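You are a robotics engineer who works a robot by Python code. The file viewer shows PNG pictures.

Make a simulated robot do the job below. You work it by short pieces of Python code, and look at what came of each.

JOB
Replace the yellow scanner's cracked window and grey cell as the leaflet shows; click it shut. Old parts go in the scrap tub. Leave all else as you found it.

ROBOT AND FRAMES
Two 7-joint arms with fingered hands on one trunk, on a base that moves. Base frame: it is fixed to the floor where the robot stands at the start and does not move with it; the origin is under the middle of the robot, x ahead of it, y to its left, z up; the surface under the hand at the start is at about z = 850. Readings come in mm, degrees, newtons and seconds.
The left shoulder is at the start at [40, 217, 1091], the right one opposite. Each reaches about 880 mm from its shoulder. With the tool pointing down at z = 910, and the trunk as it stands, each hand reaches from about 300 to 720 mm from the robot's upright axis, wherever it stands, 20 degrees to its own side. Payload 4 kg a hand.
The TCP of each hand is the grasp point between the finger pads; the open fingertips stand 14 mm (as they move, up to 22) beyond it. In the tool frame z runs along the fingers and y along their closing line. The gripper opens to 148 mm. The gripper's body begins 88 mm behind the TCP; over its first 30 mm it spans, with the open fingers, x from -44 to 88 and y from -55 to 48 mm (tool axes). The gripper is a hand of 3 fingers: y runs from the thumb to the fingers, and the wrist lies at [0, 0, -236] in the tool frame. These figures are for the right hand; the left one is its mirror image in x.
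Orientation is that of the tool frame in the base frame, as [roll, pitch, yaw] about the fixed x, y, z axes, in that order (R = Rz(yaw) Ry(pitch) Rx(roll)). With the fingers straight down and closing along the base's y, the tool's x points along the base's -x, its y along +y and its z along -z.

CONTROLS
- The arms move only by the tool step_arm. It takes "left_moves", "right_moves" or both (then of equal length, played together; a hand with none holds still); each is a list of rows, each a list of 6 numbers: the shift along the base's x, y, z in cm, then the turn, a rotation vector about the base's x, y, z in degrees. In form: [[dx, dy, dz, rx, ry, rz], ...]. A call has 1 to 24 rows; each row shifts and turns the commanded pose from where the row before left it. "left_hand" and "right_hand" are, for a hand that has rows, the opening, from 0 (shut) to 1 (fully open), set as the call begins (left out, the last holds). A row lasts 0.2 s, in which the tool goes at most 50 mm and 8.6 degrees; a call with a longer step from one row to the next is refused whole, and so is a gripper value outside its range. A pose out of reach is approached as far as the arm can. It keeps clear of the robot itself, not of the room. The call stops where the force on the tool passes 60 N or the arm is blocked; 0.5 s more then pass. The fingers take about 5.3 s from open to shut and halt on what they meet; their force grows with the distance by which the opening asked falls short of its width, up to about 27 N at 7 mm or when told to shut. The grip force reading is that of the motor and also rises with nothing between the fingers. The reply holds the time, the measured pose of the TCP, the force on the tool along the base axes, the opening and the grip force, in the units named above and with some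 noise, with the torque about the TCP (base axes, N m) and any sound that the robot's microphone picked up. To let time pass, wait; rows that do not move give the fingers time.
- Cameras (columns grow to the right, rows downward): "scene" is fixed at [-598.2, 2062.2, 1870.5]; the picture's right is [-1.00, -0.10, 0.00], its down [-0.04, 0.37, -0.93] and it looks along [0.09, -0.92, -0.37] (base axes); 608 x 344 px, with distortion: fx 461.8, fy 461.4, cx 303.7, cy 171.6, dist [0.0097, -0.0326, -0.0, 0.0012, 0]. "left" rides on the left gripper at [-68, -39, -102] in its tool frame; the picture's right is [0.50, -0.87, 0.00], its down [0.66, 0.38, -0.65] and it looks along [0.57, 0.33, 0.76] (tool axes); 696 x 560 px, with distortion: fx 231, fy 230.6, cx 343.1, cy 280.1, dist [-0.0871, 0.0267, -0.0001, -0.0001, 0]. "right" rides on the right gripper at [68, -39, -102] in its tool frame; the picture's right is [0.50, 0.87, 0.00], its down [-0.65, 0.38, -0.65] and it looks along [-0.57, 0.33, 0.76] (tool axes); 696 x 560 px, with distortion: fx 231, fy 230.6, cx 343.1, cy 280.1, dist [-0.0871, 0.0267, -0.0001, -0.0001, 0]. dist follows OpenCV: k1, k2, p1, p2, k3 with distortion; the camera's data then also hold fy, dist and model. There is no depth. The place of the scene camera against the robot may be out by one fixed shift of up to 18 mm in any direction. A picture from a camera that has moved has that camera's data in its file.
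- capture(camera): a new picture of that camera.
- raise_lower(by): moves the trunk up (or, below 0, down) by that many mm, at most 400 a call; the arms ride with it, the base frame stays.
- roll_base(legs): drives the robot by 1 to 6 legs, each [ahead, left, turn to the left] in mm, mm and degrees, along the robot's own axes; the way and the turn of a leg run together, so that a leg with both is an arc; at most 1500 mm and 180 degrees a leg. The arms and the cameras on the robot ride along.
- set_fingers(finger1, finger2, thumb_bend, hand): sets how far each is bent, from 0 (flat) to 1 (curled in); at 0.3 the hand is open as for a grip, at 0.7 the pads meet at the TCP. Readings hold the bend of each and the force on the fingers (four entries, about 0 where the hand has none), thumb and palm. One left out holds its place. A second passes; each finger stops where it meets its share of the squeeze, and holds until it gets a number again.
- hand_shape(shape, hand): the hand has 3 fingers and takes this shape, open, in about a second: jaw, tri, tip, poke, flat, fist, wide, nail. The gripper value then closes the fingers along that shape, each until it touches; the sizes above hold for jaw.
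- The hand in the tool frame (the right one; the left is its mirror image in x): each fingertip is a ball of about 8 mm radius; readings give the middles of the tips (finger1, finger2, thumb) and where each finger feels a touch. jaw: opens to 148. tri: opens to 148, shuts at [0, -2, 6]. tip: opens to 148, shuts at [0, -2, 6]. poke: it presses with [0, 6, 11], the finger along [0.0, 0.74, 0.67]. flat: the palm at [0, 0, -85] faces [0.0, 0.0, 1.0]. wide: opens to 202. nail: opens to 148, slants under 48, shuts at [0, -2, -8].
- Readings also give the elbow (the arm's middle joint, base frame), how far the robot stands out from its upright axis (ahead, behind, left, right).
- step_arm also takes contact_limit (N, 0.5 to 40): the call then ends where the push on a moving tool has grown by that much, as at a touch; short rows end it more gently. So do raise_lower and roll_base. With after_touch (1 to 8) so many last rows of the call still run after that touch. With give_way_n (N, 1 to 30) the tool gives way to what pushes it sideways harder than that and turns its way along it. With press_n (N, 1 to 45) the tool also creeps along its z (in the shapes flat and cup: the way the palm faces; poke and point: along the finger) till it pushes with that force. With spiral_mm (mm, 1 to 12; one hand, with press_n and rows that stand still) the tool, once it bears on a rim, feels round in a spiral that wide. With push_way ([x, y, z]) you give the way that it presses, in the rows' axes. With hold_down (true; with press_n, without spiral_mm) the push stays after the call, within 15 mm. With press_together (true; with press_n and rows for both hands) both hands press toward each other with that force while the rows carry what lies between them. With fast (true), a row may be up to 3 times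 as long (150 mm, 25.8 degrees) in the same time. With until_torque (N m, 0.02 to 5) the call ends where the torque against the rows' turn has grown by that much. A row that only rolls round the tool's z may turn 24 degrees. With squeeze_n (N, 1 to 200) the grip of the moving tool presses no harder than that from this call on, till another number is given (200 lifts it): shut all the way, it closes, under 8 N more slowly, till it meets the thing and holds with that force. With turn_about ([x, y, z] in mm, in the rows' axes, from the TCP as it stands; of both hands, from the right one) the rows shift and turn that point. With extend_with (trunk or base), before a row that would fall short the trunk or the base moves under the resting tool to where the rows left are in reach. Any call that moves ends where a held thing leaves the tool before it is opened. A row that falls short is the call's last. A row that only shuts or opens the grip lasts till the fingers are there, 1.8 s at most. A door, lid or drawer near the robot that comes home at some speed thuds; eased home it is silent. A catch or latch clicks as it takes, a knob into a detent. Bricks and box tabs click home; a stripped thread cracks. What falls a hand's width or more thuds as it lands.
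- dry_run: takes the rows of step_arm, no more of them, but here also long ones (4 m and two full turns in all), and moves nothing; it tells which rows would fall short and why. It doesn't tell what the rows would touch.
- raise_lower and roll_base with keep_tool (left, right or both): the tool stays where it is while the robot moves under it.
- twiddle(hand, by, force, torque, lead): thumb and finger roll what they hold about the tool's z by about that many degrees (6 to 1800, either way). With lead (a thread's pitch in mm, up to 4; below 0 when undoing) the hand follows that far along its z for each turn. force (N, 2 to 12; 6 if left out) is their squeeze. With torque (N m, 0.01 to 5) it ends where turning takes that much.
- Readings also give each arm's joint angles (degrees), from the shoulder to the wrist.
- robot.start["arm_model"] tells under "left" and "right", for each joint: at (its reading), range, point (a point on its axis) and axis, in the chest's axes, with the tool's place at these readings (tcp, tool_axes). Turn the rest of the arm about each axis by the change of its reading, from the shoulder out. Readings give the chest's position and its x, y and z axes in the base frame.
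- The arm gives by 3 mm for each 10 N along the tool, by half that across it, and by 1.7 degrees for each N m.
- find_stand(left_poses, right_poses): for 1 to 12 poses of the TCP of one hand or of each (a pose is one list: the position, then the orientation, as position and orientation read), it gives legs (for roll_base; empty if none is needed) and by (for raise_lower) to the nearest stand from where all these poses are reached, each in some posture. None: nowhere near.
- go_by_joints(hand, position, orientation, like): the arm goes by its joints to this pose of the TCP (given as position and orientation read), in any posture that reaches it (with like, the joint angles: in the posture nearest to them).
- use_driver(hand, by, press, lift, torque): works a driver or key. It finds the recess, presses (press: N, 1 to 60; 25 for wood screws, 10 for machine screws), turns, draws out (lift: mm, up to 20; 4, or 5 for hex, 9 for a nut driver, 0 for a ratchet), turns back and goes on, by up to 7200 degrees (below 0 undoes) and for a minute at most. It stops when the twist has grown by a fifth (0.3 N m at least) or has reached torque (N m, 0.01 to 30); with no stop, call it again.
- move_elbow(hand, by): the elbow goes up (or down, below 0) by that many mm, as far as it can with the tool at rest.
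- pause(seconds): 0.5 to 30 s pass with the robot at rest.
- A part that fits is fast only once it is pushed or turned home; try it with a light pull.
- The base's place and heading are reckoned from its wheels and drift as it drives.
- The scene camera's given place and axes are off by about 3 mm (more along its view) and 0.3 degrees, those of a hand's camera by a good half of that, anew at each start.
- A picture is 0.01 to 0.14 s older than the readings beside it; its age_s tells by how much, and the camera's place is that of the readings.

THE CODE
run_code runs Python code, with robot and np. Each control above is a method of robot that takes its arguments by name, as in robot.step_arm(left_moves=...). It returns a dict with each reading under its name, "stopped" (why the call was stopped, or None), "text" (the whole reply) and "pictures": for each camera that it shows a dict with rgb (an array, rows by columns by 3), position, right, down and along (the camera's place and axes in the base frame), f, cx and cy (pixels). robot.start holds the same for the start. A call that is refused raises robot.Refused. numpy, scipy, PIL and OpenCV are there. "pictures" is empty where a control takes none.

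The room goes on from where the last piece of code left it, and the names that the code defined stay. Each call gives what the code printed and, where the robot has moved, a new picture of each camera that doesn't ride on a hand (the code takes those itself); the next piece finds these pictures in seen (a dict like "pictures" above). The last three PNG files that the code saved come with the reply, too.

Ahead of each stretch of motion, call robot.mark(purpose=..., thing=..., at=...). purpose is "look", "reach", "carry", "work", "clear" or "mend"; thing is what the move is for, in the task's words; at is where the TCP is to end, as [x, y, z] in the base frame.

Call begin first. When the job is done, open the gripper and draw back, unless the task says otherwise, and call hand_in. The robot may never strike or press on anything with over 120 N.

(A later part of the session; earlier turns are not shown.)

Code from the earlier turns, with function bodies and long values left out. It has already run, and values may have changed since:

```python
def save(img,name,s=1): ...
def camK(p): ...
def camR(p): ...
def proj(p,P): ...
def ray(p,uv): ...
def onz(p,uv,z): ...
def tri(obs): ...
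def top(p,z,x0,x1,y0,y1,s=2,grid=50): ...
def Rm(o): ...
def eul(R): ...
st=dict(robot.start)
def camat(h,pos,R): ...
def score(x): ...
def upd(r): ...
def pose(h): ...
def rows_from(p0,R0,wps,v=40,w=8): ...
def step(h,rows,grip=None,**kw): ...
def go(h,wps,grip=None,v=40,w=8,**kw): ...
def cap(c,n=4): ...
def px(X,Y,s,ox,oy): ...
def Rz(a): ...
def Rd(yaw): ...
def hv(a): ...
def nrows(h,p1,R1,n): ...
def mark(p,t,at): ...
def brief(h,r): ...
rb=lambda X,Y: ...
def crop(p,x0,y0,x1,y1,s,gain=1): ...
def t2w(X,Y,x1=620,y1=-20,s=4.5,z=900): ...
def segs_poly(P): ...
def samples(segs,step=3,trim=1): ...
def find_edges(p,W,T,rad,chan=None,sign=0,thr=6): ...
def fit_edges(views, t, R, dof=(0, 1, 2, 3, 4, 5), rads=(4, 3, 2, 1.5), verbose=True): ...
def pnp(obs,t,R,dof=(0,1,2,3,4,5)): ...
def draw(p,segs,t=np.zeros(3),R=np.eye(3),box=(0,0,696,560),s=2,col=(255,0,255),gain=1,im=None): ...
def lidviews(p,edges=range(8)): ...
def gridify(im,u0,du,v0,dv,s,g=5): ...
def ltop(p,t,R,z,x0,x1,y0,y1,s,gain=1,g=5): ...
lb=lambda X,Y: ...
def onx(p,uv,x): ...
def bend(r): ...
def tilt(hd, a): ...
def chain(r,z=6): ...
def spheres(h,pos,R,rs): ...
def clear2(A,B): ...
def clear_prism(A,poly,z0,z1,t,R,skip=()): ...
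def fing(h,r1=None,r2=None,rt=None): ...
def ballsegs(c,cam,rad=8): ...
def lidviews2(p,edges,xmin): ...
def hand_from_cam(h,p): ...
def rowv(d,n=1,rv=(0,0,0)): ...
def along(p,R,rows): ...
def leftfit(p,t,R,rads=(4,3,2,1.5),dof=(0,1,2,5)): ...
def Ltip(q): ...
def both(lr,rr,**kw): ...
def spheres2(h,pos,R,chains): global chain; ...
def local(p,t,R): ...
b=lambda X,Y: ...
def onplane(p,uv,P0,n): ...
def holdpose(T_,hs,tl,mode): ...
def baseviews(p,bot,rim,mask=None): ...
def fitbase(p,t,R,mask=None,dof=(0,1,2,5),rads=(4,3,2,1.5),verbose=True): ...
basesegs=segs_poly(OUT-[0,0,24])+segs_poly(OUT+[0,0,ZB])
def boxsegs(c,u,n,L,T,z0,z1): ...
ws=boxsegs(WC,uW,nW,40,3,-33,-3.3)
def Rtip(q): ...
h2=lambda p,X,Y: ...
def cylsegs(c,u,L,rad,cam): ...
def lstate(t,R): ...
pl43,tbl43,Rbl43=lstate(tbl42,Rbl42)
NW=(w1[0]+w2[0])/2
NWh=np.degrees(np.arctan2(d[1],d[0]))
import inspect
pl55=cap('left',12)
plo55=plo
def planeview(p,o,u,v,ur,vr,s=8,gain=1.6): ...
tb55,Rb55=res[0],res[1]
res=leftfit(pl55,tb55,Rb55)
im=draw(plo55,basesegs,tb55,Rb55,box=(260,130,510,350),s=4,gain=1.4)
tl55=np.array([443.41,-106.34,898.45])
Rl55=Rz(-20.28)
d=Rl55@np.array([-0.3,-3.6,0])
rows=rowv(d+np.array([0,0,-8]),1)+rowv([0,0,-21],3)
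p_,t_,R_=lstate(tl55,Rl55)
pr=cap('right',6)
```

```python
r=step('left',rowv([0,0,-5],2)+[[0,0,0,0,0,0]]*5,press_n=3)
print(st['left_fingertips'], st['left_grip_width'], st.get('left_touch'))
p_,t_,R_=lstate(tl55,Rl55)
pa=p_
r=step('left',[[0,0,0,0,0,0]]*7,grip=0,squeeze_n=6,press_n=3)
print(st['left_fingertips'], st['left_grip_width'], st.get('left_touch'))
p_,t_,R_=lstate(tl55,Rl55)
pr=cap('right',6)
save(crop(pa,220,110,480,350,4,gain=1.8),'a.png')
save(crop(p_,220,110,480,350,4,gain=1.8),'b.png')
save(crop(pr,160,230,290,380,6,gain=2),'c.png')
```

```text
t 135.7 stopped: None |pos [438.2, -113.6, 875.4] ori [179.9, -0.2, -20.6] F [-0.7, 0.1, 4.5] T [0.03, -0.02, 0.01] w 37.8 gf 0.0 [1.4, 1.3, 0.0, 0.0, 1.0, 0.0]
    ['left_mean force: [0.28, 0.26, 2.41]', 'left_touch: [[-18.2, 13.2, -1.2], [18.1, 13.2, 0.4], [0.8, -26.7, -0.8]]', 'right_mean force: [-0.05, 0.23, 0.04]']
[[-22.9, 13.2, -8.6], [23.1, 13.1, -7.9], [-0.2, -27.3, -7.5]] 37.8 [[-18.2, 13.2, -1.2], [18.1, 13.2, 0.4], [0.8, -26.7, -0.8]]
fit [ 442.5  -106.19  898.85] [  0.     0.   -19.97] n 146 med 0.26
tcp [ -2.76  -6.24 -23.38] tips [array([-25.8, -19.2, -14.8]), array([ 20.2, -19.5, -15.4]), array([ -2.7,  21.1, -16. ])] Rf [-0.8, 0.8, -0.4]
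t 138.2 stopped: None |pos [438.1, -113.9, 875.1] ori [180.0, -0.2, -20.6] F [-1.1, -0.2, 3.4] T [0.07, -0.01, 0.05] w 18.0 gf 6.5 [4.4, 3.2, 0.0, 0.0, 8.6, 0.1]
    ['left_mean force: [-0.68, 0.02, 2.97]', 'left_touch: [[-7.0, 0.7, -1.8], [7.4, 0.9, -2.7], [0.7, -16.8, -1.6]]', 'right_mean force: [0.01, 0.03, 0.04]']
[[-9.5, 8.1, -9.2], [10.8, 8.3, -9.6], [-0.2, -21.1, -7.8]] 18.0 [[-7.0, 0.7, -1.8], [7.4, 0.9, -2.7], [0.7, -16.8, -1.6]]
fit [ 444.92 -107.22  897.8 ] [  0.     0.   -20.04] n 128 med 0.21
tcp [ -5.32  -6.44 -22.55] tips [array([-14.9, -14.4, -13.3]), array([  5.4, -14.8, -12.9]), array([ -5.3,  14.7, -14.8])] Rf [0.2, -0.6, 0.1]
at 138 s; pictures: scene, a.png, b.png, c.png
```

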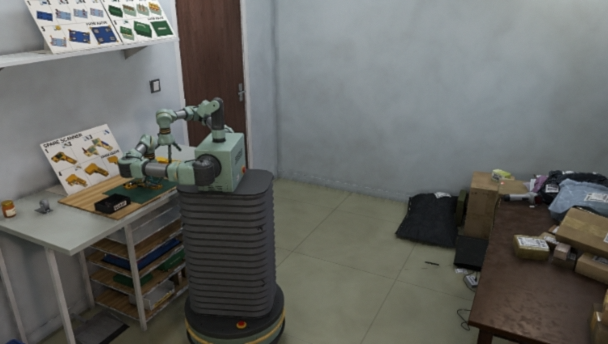

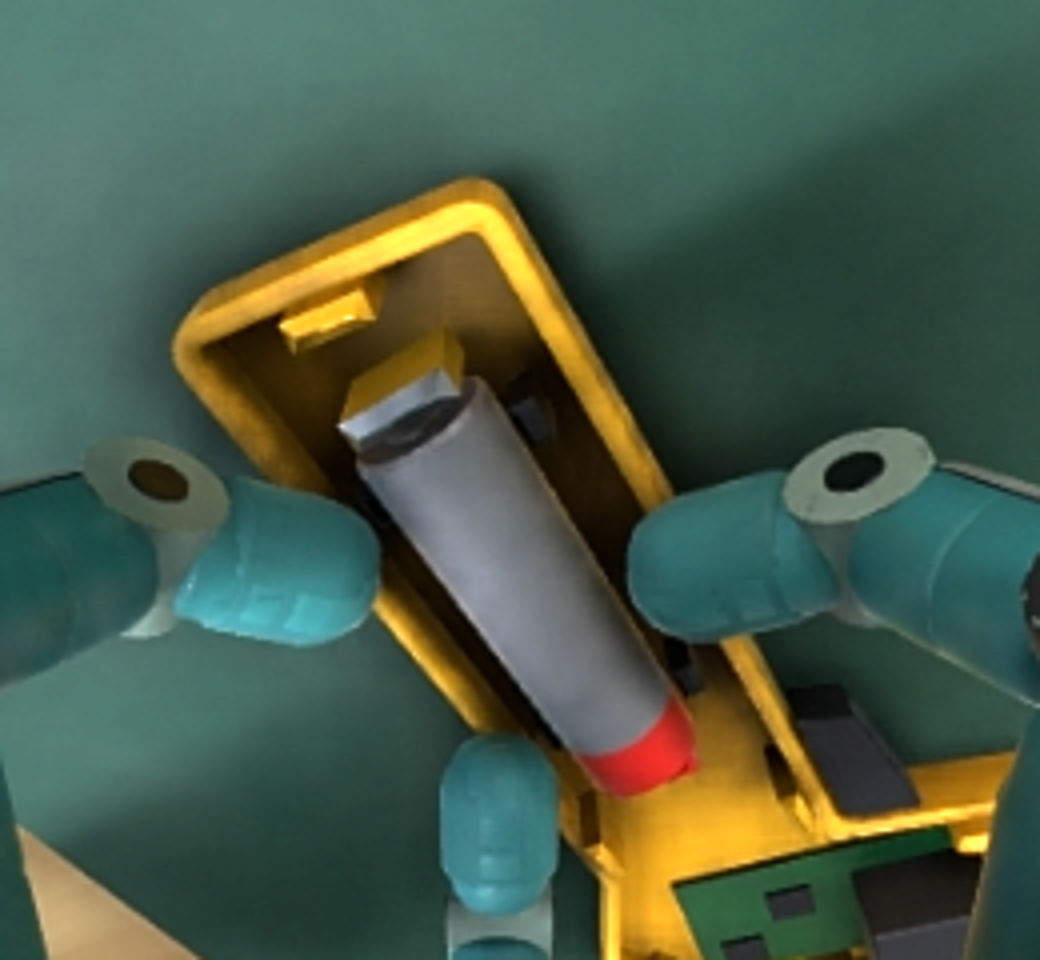

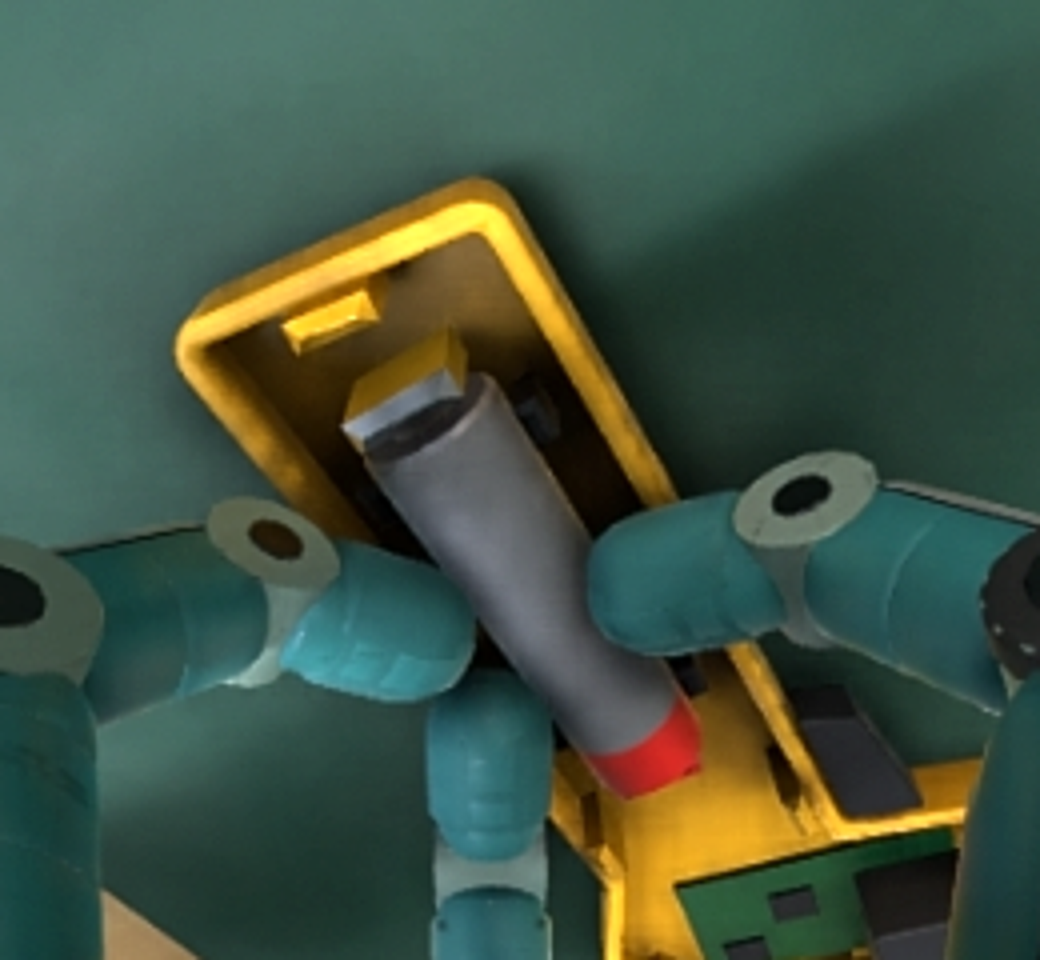

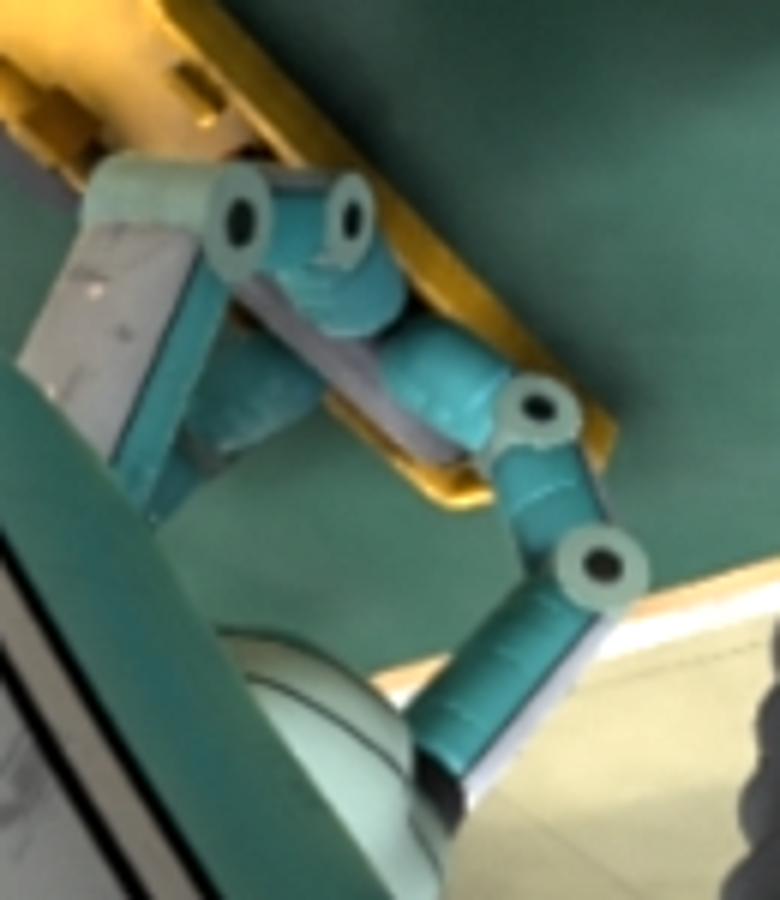

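```python
TUBT=tl55+Rl55@np.array([-6,235,-20])
mark('carry','grey cell',list(TUBT))
r=step('left',rowv([0,0,8],2)+rowv([0,0,16],2))
print(st['left_fingertips'], st['left_grip_width'], st.get('left_touch'))
p_,t_,R_=lstate(tl55,Rl55)
pr=cap('right',6)
save(p_['rgb'],'a.png',1.5)
save(crop(pr,160,230,290,380,6,gain=2),'c.png')
```

```text
t 139.5 stopped: None |pos [436.4, -112.3, 898.5] ori [179.9, -0.2, -20.6] F [-0.7, -0.6, -0.1] T [-0.02, -0.01, 0.0] w 17.1 gf 5.8 [4.0, 4.1, 0.0, 0.0, 8.1, 0.0]
    ['left_touch: [[-6.8, 0.0, -1.4], [8.2, 1.1, -2.6], [0.5, -16.7, -2.2]]']
[[-9.5, 8.1, -9.2], [11.0, 8.1, -8.4], [0.4, -21.9, -7.0]] 17.1 [[-6.8, 0.0, -1.4], [8.2, 1.1, -2.6], [0.5, -16.7, -2.2]]
fit [ 445.47 -107.45  898.06] [  0.     0.   -20.59] n 155 med 0.22
tcp [-5.52 -6.68 -0.01] tips [array([-15. , -14.7,   9.2]), array([  5.5, -14.7,   8.5]), array([-5.1, 15.3,  6.9])] Rf [0.0, 0.5, 0.0]
at 140 s; pictures: scene, a.png, c.png
```

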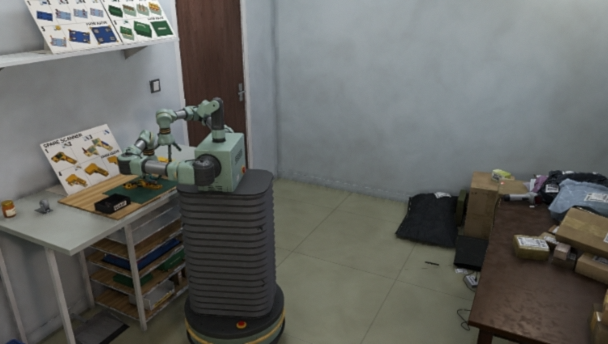

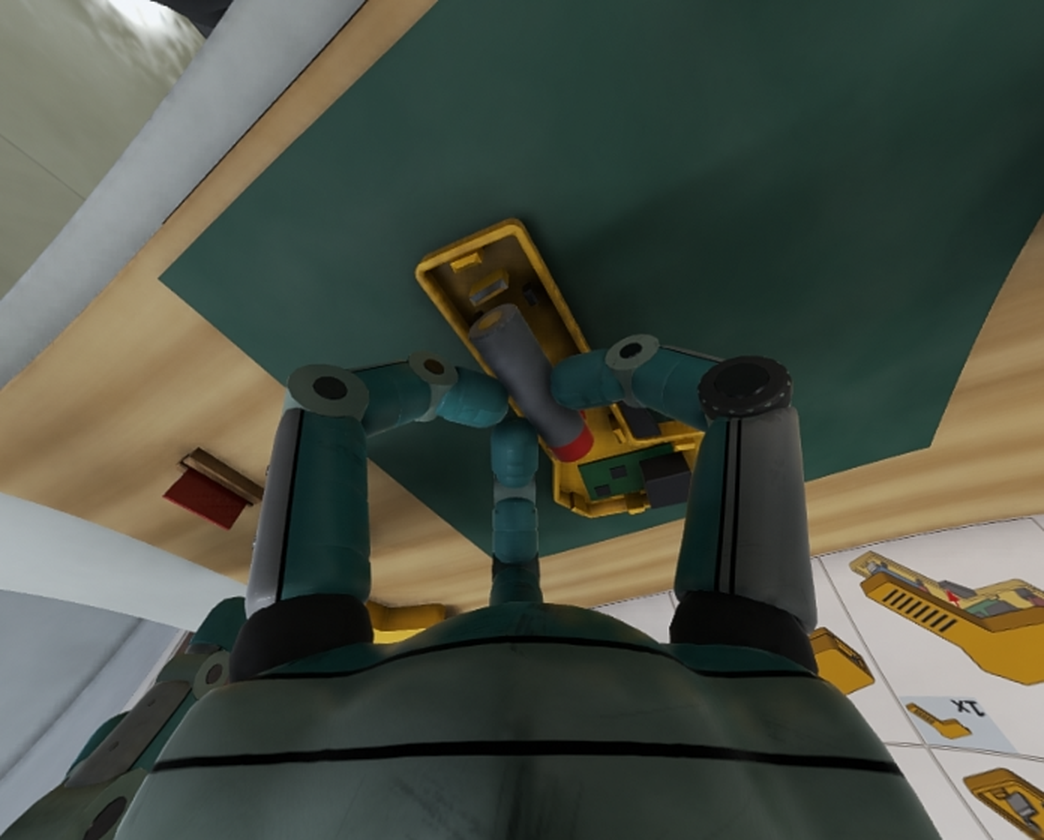

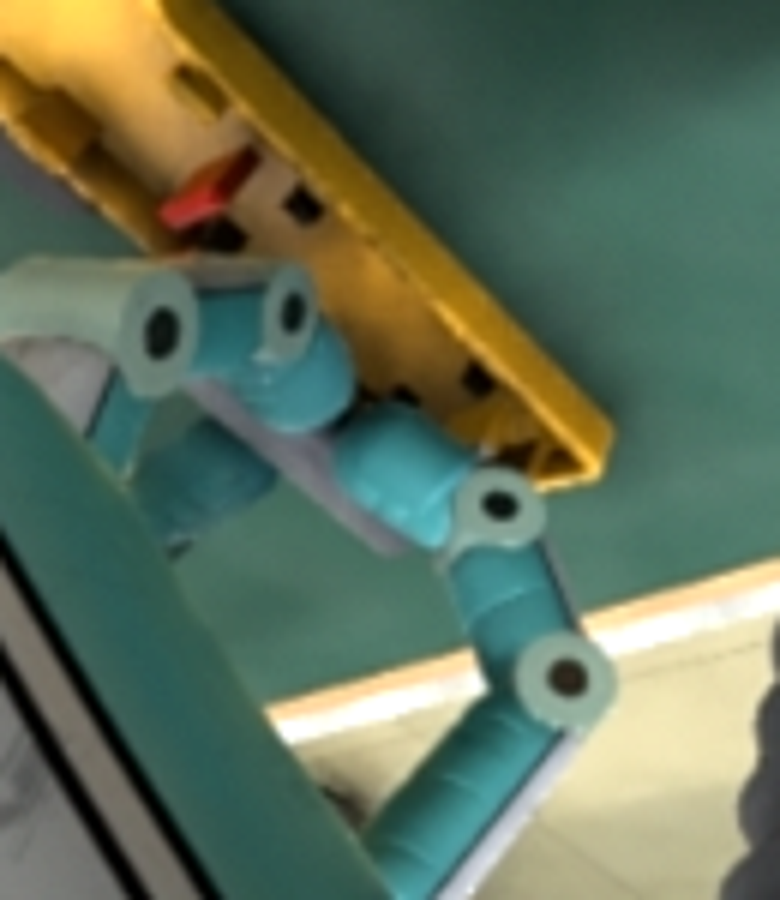

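```python
tl58,Rl58=t_,R_
pl58=p_
p0,R0=pose('left')
TA=tl55+Rl55@np.array([-6,240,0]); TA[2]=915
mark('carry','grey cell',[TA[0],TA[1],891])
dd=TA-p0; dd[2]=0
wps=[(p0+dd*0.04+[0,0,14],R0,15),(p0+dd*0.2+[0,0,26],R0,25),(p0+dd*0.85+[0,0,26],R0,32),(TA,R0,20)]
rows=rows_from(p0,R0,wps); print(np.round(rows,2))
r=step('left',rows)
print(st['left_fingertips'], st['left_grip_width'], st.get('left_touch'))
pl=cap('left',8)
save(pl['rgb'],'a.png',1.5)
hp,hR=hand_from_cam('left',pl)
o=hp.copy(); o[2]=898.4
save(planeview(pl,o,Rl55[:,0],-Rl55[:,1],(-70,70),(-110,70),5,2.5),'b.png')
```

```text
[[ 0.17  0.47  0.7   0.    0.    0.  ]
 [ 0.17  0.47  0.7   0.    0.    0.  ]
 [ 0.68  1.87  0.6   0.    0.    0.  ]
 [ 0.68  1.87  0.6   0.    0.    0.  ]
 [ 0.92  2.53  0.    0.    0.    0.  ]
 [ 0.92  2.53  0.    0.    0.    0.  ]
 [ 0.92  2.53  0.    0.    0.    0.  ]
 [ 0.92  2.53  0.    0.    0.    0.  ]
 [ 0.92  2.53  0.    0.    0.    0.  ]
 [ 0.92  2.53  0.    0.    0.    0.  ]
 [ 0.63  1.75 -0.48  0.    0.    0.  ]
 [ 0.63  1.75 -0.48  0.    0.    0.  ]]
t 142.5 stopped: None |pos [523.5, 121.2, 916.0] ori [179.8, -0.1, -20.6] F [-0.2, 0.9, -1.2] T [-0.01, -0.05, 0.03] w 17.1 gf 6.2 [4.0, 4.0, 0.1, 0.1, 8.3, 0.1]
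    ['left_touch: [[-6.3, 1.1, -1.7], [7.8, 0.9, -1.4], [0.5, -17.8, -1.7]]']
[[-9.5, 8.1, -9.2], [11.0, 8.1, -8.4], [0.4, -21.9, -7.0]] 17.1 [[-6.3, 1.1, -1.7], [7.8, 0.9, -1.4], [0.5, -17.8, -1.7]]
at 143 s; pictures: scene, a.png, b.png
```

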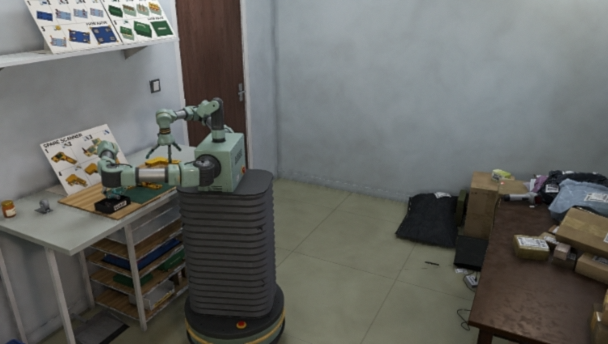

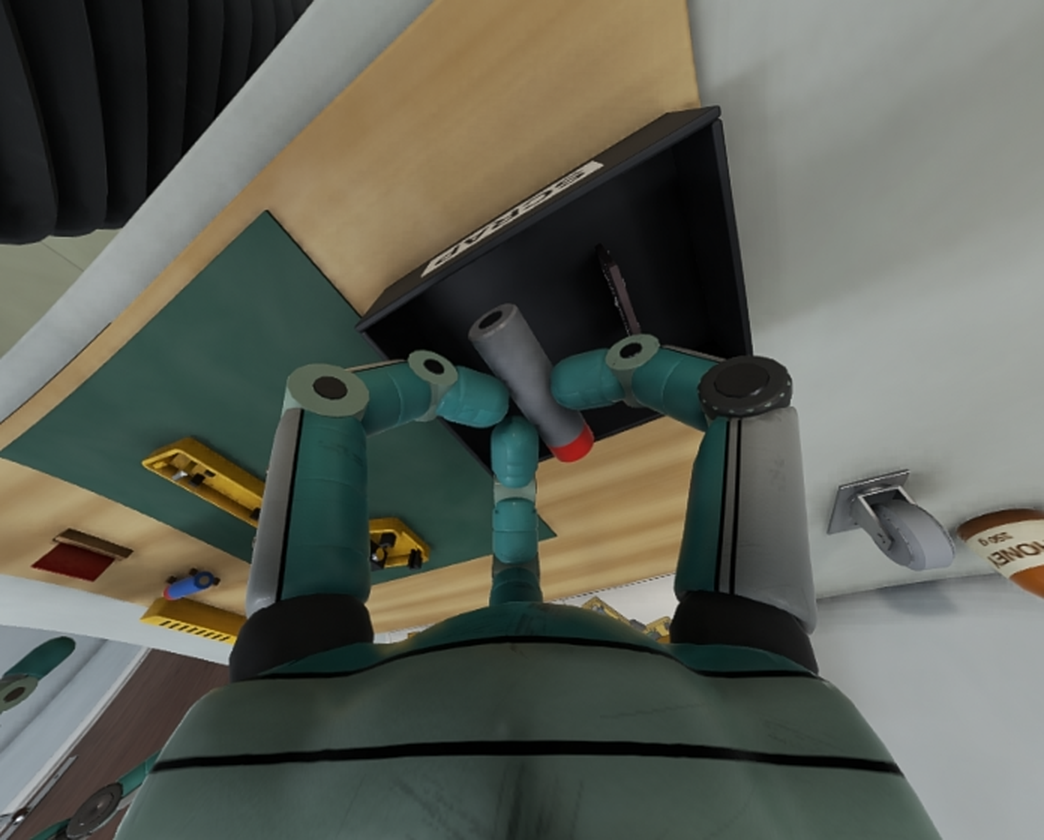

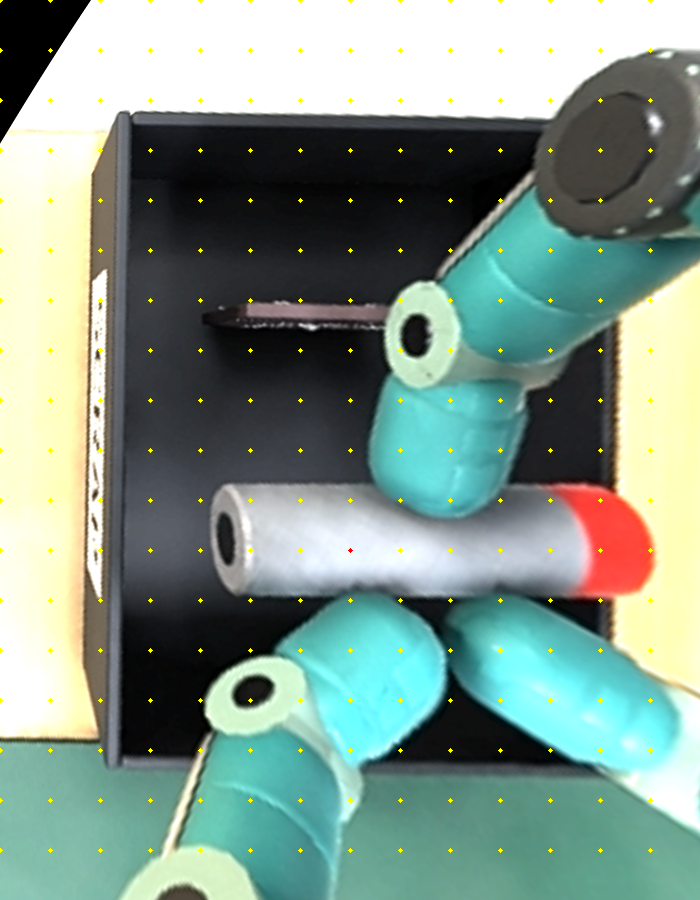

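```python
d=Rl55@np.array([2.5,1,0])
rows=rowv(d+np.array([0,0,-12]),2)+rowv([0,0,-13],3)
r=step('left',rows,contact_limit=2.5)
print(st['left_fingertips'], st['left_grip_width'], st.get('left_touch'))
if st['stopped'] is None:
    mark('clear','grey cell',list(pose('left')[0]+[0,0,60]))
    r=step('left',[[0,0,0,0,0,0]]*2,grip=30/148)
    print(st['left_fingertips'], st['left_grip_width'], r.get('heard'))
pl=cap('left',8)
save(np.clip(pl['rgb']*1.5,0,255).astype(np.uint8),'a.png',1.5)
```

```text
t 144.1 stopped: None |pos [524.8, 121.4, 888.9] ori [179.9, -0.1, -20.6] F [-0.5, -0.3, -0.9] T [0.0, 0.01, 0.02] w 17.1 gf 5.6 [3.9, 4.0, 0.1, 0.0, 8.2, 0.0]
    ['left_touch: [[-7.3, 0.4, -2.5], [8.3, 1.6, -2.2], [1.2, -16.5, -1.8]]']
[[-9.5, 8.1, -9.2], [11.0, 8.1, -8.4], [0.4, -21.9, -7.0]] 17.1 [[-7.3, 0.4, -2.5], [8.3, 1.6, -2.2], [1.2, -16.5, -1.8]]
t 145.5 stopped: None |pos [524.4, 119.2, 889.8] ori [179.9, -0.2, -20.6] F [-0.9, 0.2, 2.1] T [0.06, -0.04, 0.02] w 30.0 gf 0.1 [0.1, 0.4, 0.0, 0.1, 1.5, 0.0]
    ['left_mean force: [-0.23, -0.14, 0.14]', 'left_touch: [-, [46.1, 22.6, -12.4], [-0.4, -47.2, -5.7]]', 'right_mean force: [-0.17, 0.0, -0.04]']
[[-20.1, 11.9, -8.7], [18.4, 11.4, -8.1], [-0.2, -22.6, -8.0]] 30.0 None
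at 150 s; pictures: scene, a.png
```

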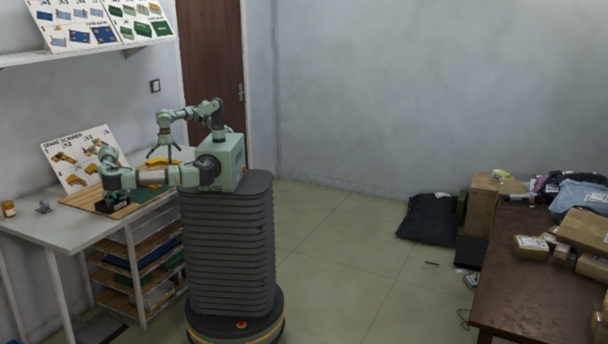

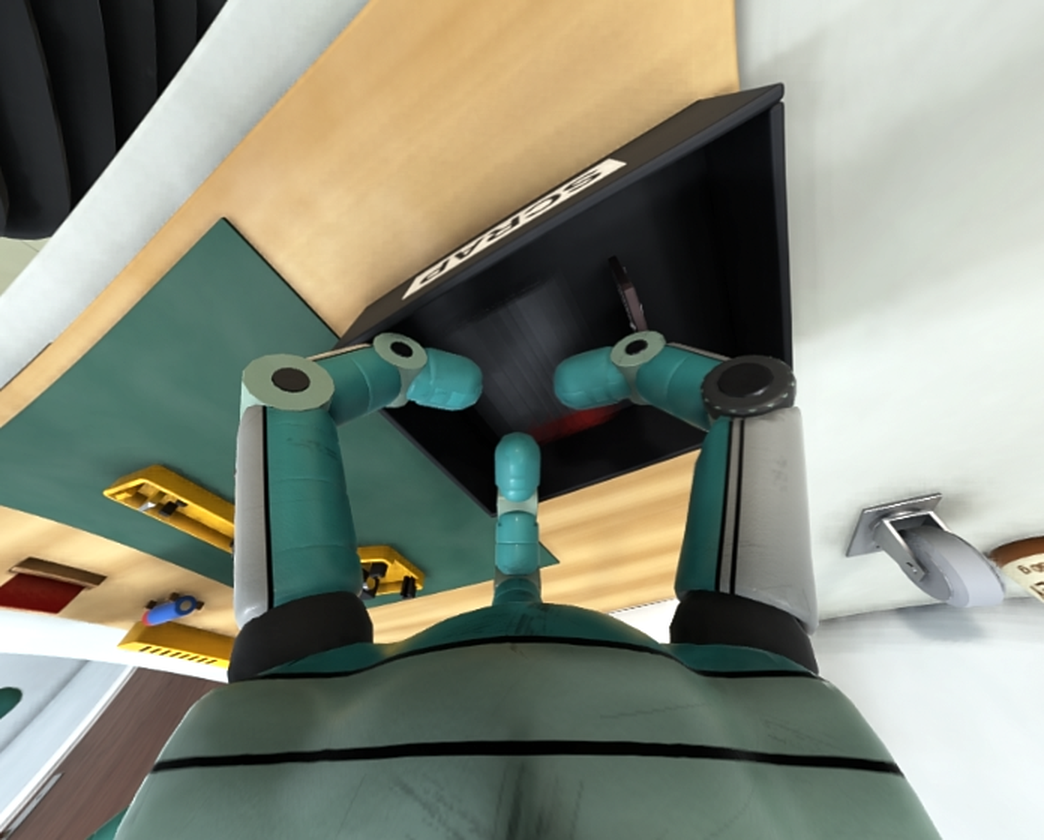

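```python
pr60=cap('right',12)
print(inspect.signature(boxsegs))
print(np.round(np.array(ws),1)[:12])
print(NW,NWh)
W0=[]
xs=(-20,20); ys=(-1.5,1.5); zs=(-30,0)
for y in ys:
    for z in zs: W0.append(([xs[0],y,z],[xs[1],y,z]))
for x in xs:
    for z in zs: W0.append(([x,ys[0],z],[x,ys[1],z]))
    for y in ys: W0.append(([x,y,zs[0]],[x,y,zs[1]]))
W0=[(np.array(a,float),np.array(b,float)) for a,b in W0]
save(np.hstack([draw(pr60,W0,np.array(NW),Rz(NWh),box=(375,180,440,260),s=10,gain=1.5,col=(0,255,255)),crop(pr60,375,180,440,260,10,gain=1.5)]),'a.png')
save(np.hstack([draw(pl58,W0,np.array(NW),Rz(NWh),box=(100,290,185,360),s=9,gain=1.2,col=(0,255,255)),crop(pl58,100,290,185,360,9,gain=1.2)]),'b.png')
save(planeview(pr60,np.array([437,-338,871.]),np.array([1.,0,0]),np.array([0,-1.,0]),(-50,50),(-55,55),8,1.4),'c.png')
```

```text
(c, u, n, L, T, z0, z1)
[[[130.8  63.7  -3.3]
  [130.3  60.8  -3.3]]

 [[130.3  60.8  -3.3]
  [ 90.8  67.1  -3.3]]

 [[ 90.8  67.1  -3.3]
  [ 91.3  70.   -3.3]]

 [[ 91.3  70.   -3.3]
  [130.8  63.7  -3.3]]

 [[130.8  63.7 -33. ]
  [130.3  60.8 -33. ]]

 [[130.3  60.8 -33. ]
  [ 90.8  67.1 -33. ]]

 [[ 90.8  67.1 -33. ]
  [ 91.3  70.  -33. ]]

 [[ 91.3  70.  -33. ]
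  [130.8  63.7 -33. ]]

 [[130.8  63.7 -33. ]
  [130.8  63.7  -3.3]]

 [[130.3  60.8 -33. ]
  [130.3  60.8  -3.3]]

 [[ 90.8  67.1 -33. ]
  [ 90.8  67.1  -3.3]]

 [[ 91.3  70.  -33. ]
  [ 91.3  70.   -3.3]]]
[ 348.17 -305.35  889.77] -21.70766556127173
at 158 s; pictures: a.png, b.png, c.png
```

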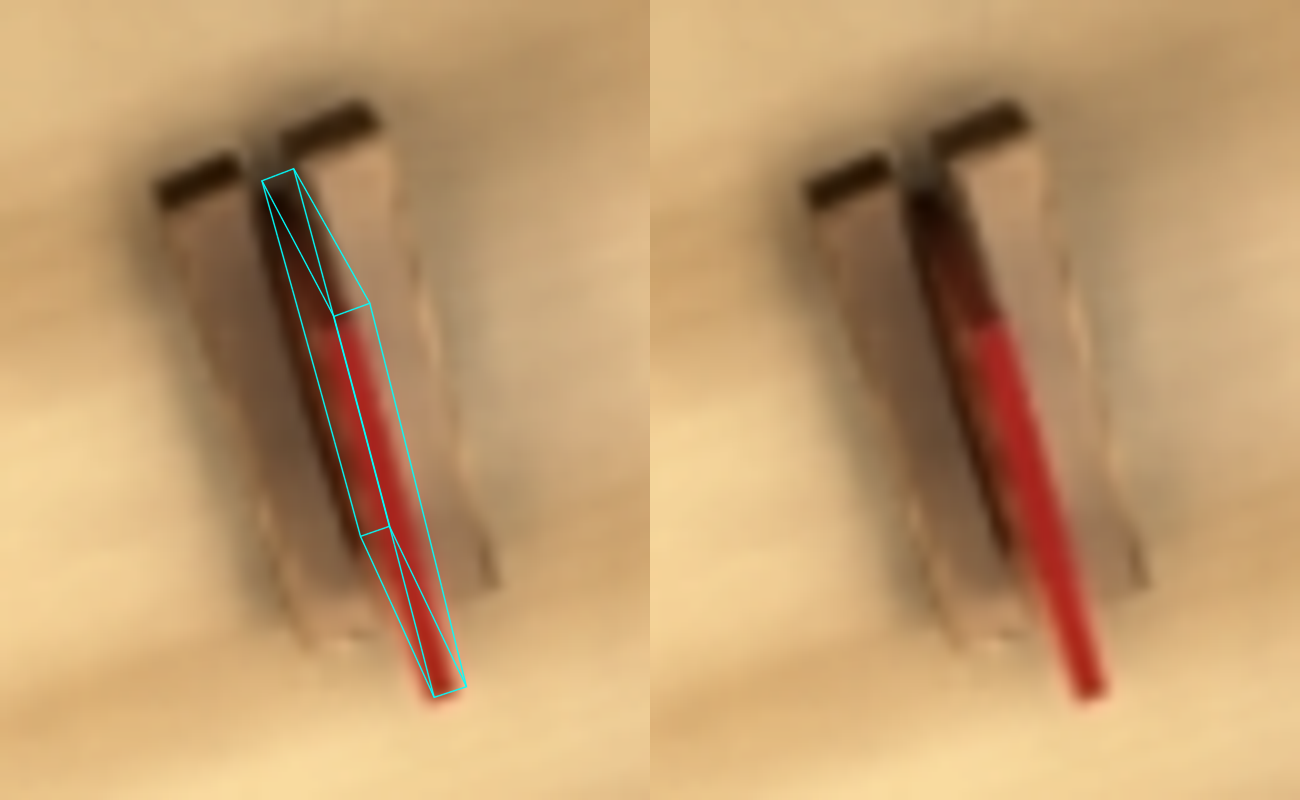

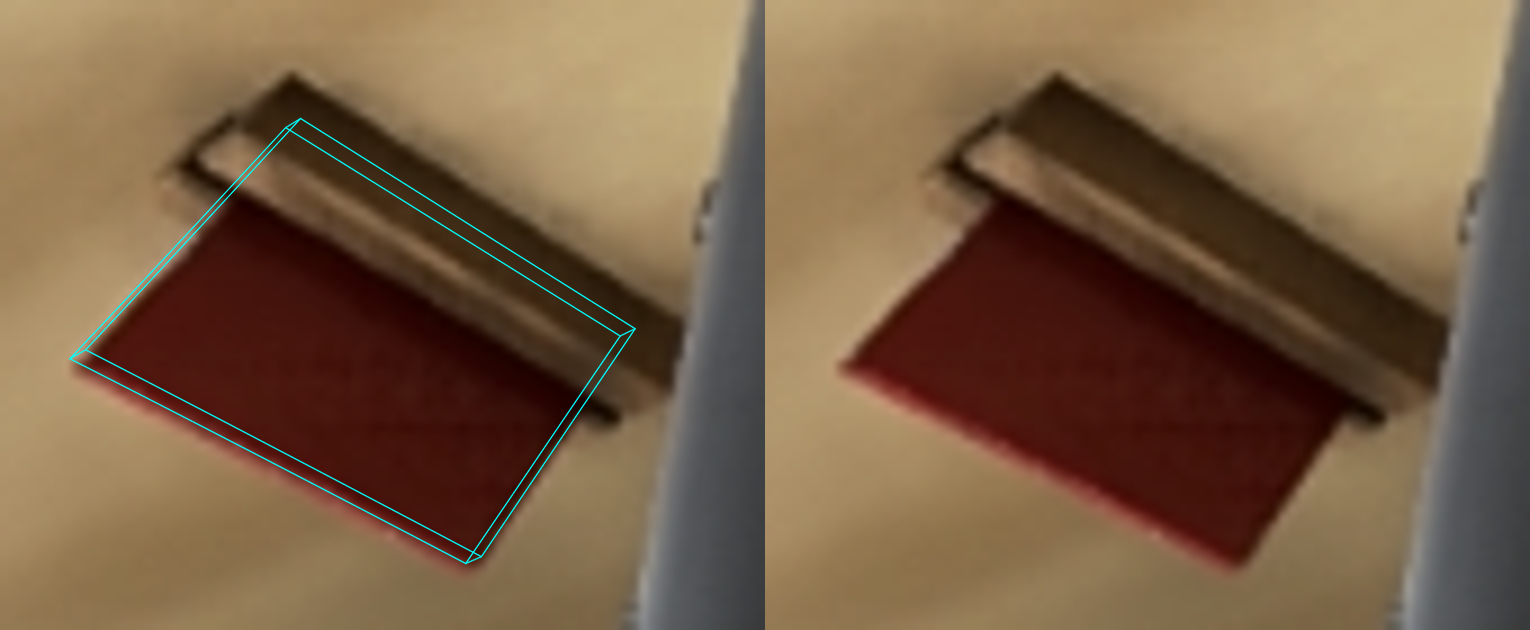

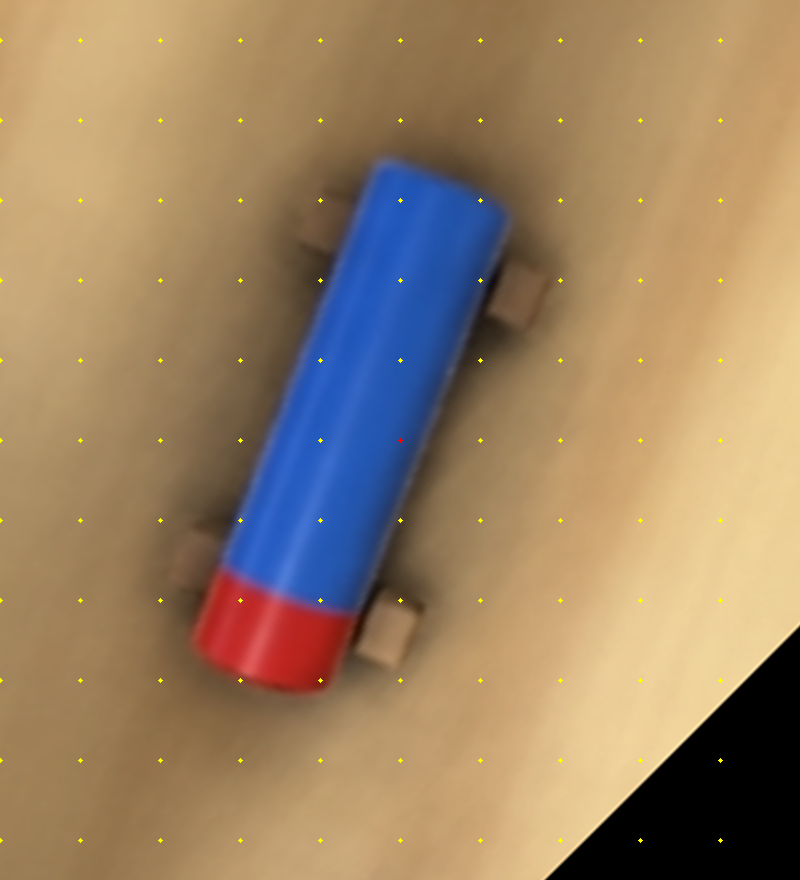

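```python
NW=np.array([347.6,-304.4,891.0]); NWh=-21.0
yawW=NWh+180
nN=np.array([-np.sin(np.radians(NWh)),np.cos(np.radians(NWh)),0])  # left normal (thumb side)
GW=NW-3.8*nN
pL,RL=pose('left'); pR,RR=pose('right')
LP=tl58+Rl58@np.array([40,195,50])
lr=rows_from(pL,RL,[(pL+[0,0,30],RL,12),(LP,Rd(118),25)])
rr=rows_from(pR,RR,[(GW+[0,0,32],Rd(yawW),20)],w=6.5)
print(len(lr),len(rr))
n=max(len(lr),len(rr))
pad=lambda x,n:[list(map(float,a)) for a in x]+[[0.]*6]*(n-len(x))
d=robot.dry_run(left_moves=pad(lr,n),right_moves=pad(rr,n)); print(d['text'])
```

```text
18 23
left hand would fall short: row 17, 18 (row 17: joint 5, 7 at its end (1 is at the shoulder); short by 3.0 mm and 4.0 degrees; another posture of the arm reaches the last pose; with extend_with the robot looks for a place from which the rows are in reach)
left fingertips at the last pose, as now bent (base frame): [[567.0, 44.0, 955.0], [562.0, 83.0, 956.0], [529.0, 59.0, 956.0]]
right fingertips at the last pose, as now bent (base frame): [[311.0, -200.0, 937.0], [362.0, -310.0, 908.0], [273.0, -389.0, 935.0]]
at 162 s; pictures: scene
```

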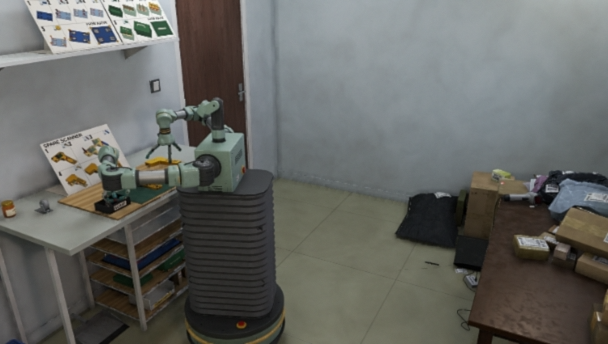

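```python
print(Rd(159.4), Rd(-20.6), RL, RR, sep='\n')
```

```text
[[-0.75  0.66 -0.  ]
 [ 0.66  0.75  0.  ]
 [ 0.    0.   -1.  ]]
[[ 0.75 -0.66  0.  ]
 [-0.66 -0.75 -0.  ]
 [ 0.    0.   -1.  ]]
[[ 0.94 -0.35  0.  ]
 [-0.35 -0.94 -0.  ]
 [ 0.    0.   -1.  ]]
[[ 0.26 -0.97  0.01]
 [-0.97 -0.26 -0.01]
 [ 0.01 -0.01 -1.  ]]
at 162 s; pictures: none, as the robot has not moved
```

```python
import types
def gl(code):
    s=set(code.co_names)
    for c in code.co_consts:
        if isinstance(c,types.CodeType): s|=gl(c)
    return s
G_=dict(globals())
for k,v in G_.items():
    if isinstance(v,types.FunctionType) and v.__globals__ is globals():
        u_=[nm for nm in gl(v.__code__) if nm in G_ and not callable(G_[nm]) and not isinstance(G_[nm],types.ModuleType) and nm not in('robot','st')]
        if u_: print(k,u_)
R0=np.diag([-1.,1,-1])
def Rd(yaw): return Rz(yaw)@np.diag([-1.,1,-1])
print(Rd(159.4))
lr=rows_from(pL,RL,[(pL+[0,0,30],RL,12),(LP,Rd(118),25)])
rr=rows_from(pR,RR,[(GW+[0,0,32],Rd(yawW),20)],w=6.5)
print(len(lr),len(rr))
n=max(len(lr),len(rr))
print(robot.dry_run(left_moves=pad(lr,n),right_moves=pad(rr,n))['text'])
```

```text
camat ['CAM', 'pr0', 'pl0']
score ['LO', 'g', 'mask', 'LN', 'hp', 'LV', 'LU']
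lb ['pl5']
rb ['pr3']
Rd ['R0']
fit_edges ['x']
pnp ['x']
lidviews ['sT', 'oT', 'sP', 'oP', 'oI']
spheres ['FD']
lidviews2 ['sT', 'oT', 'sP', 'oP', 'oI']
hand_from_cam ['tc']
Ltip ['tl_', 'Rl_', 'RL', 'F2']
leftfit ['sT', 'oT', 'sP', 'oP', 'oI']
both ['Z']
baseviews ['oT', 'oP', 'ZB', 'oI']
holdpose ['STRT', 'tbR', 'SPL', 'RB', 'CRL', 'POKE']
fitbase ['oT', 'oN', 'oP', 'ZB']
Rtip ['tbr22', 'Rh', 'Rbr22', 'F2R']
[[ 0.94 -0.35  0.  ]
 [-0.35 -0.94  0.  ]
 [ 0.    0.   -1.  ]]
9 9
every row is in reach
left fingertips at the last pose, as now bent (base frame): [[532.0, 75.0, 955.0], [551.0, 40.0, 955.0], [574.0, 74.0, 956.0]]
right fingertips at the last pose, as now bent (base frame): [[416.0, -395.0, 937.0], [330.0, -310.0, 909.0], [386.0, -204.0, 936.0]]
at 162 s; pictures: scene
```

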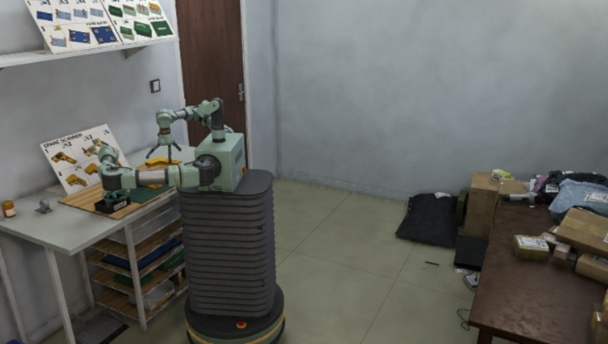

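```python
mark('reach','new window',list(GW))
r=robot.hand_shape(shape='jaw',hand='right'); upd(r); print(r['stopped'], r['right_fingertips'])
r=both(pad(lr,n),pad(rr,n),right_hand=24/148)
r_=r
pr61=cap('right',8); pl61=cap('left',6)
save(pr61['rgb'],'a.png',1.5); save(pl61['rgb'],'b.png',1.5)
```

```text
None [[72.1, 41.2, 4.8], [-68.6, 38.5, 7.1], [0.1, -83.0, 5.9]]
L [551.2, 62.3, 947.2] [180.0, 0.2, -61.8] F [0.0, 0.7, 0.1] [-0.03, -0.03, 0.03] [0.1, 0.1, 0.0, 0.0, 0.0, 0.0] [[-20.1, 11.9, -8.7], [18.2, 12.0, -8.1], [-0.2, -22.6, -8.0]]
t 164.9 stopped: None |pos [345.5, -308.5, 923.7] ori [179.9, 0.1, -21.2] F [0.2, -1.1, -0.3] T [-0.02, -0.04, 0.01] w 25.2 gf 0.1 [0.0, 0.1, 0.1, 0.0, 0.0, 0.0]
   Rtips [[16.7, 9.1, 4.8], [-17.0, 10.5, 5.2], [0.1, -20.8, 5.6]]
at 165 s; pictures: scene, a.png, b.png
```

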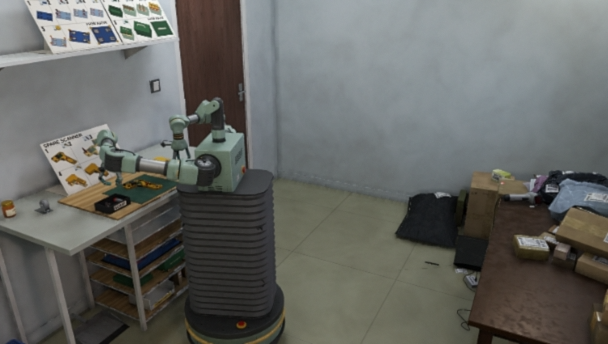

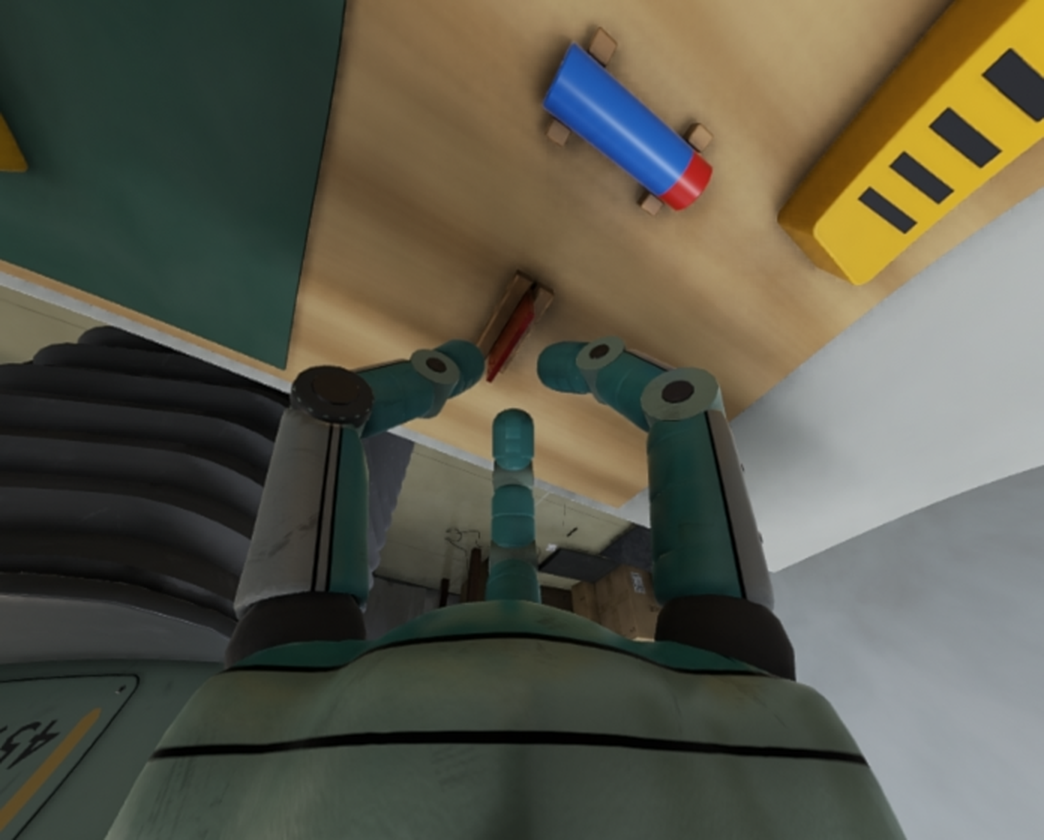

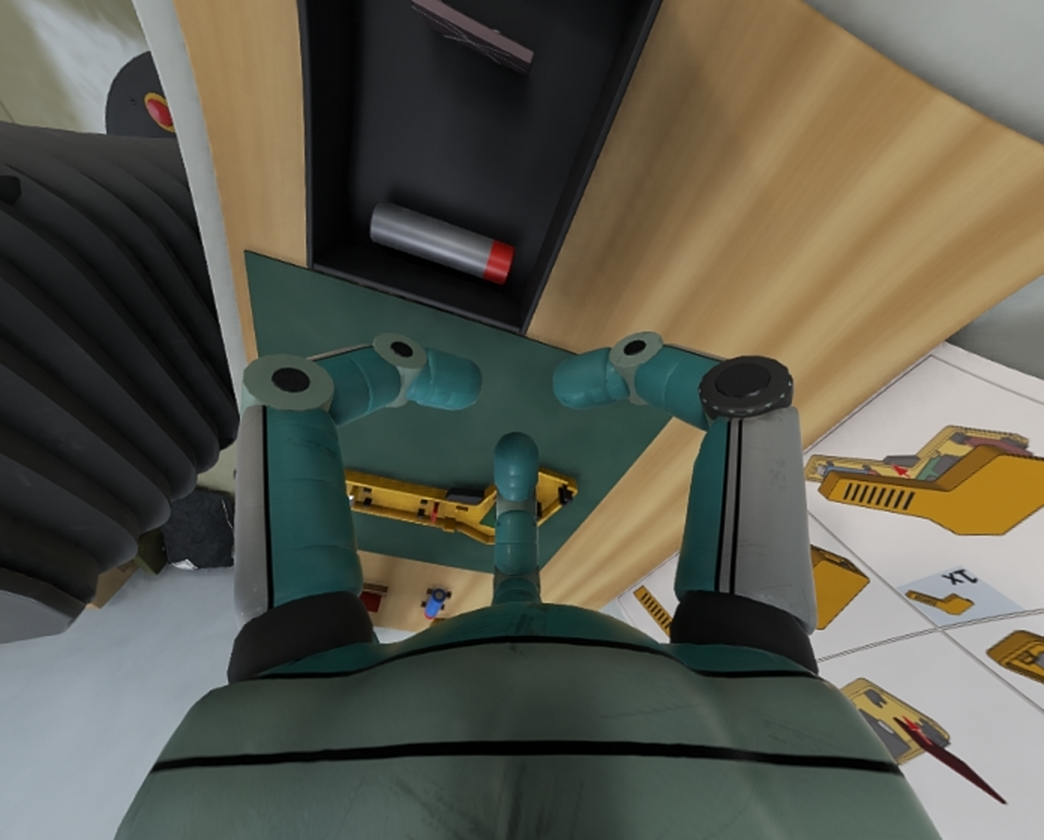

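```python
save(np.hstack([draw(pr61,W0,NW,Rz(NWh),box=(310,175,375,265),s=10,gain=1.8,col=(0,255,255)),crop(pr61,310,175,375,265,10,gain=1.8)]),'a.png')
print(hand_from_cam('right',pr61)[0], pr61['position'], pr60['position'])
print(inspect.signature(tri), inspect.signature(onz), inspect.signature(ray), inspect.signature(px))
```

```text
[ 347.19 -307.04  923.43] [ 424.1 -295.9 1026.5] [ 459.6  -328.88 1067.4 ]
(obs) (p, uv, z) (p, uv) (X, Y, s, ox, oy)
at 165 s; pictures: a.png
```

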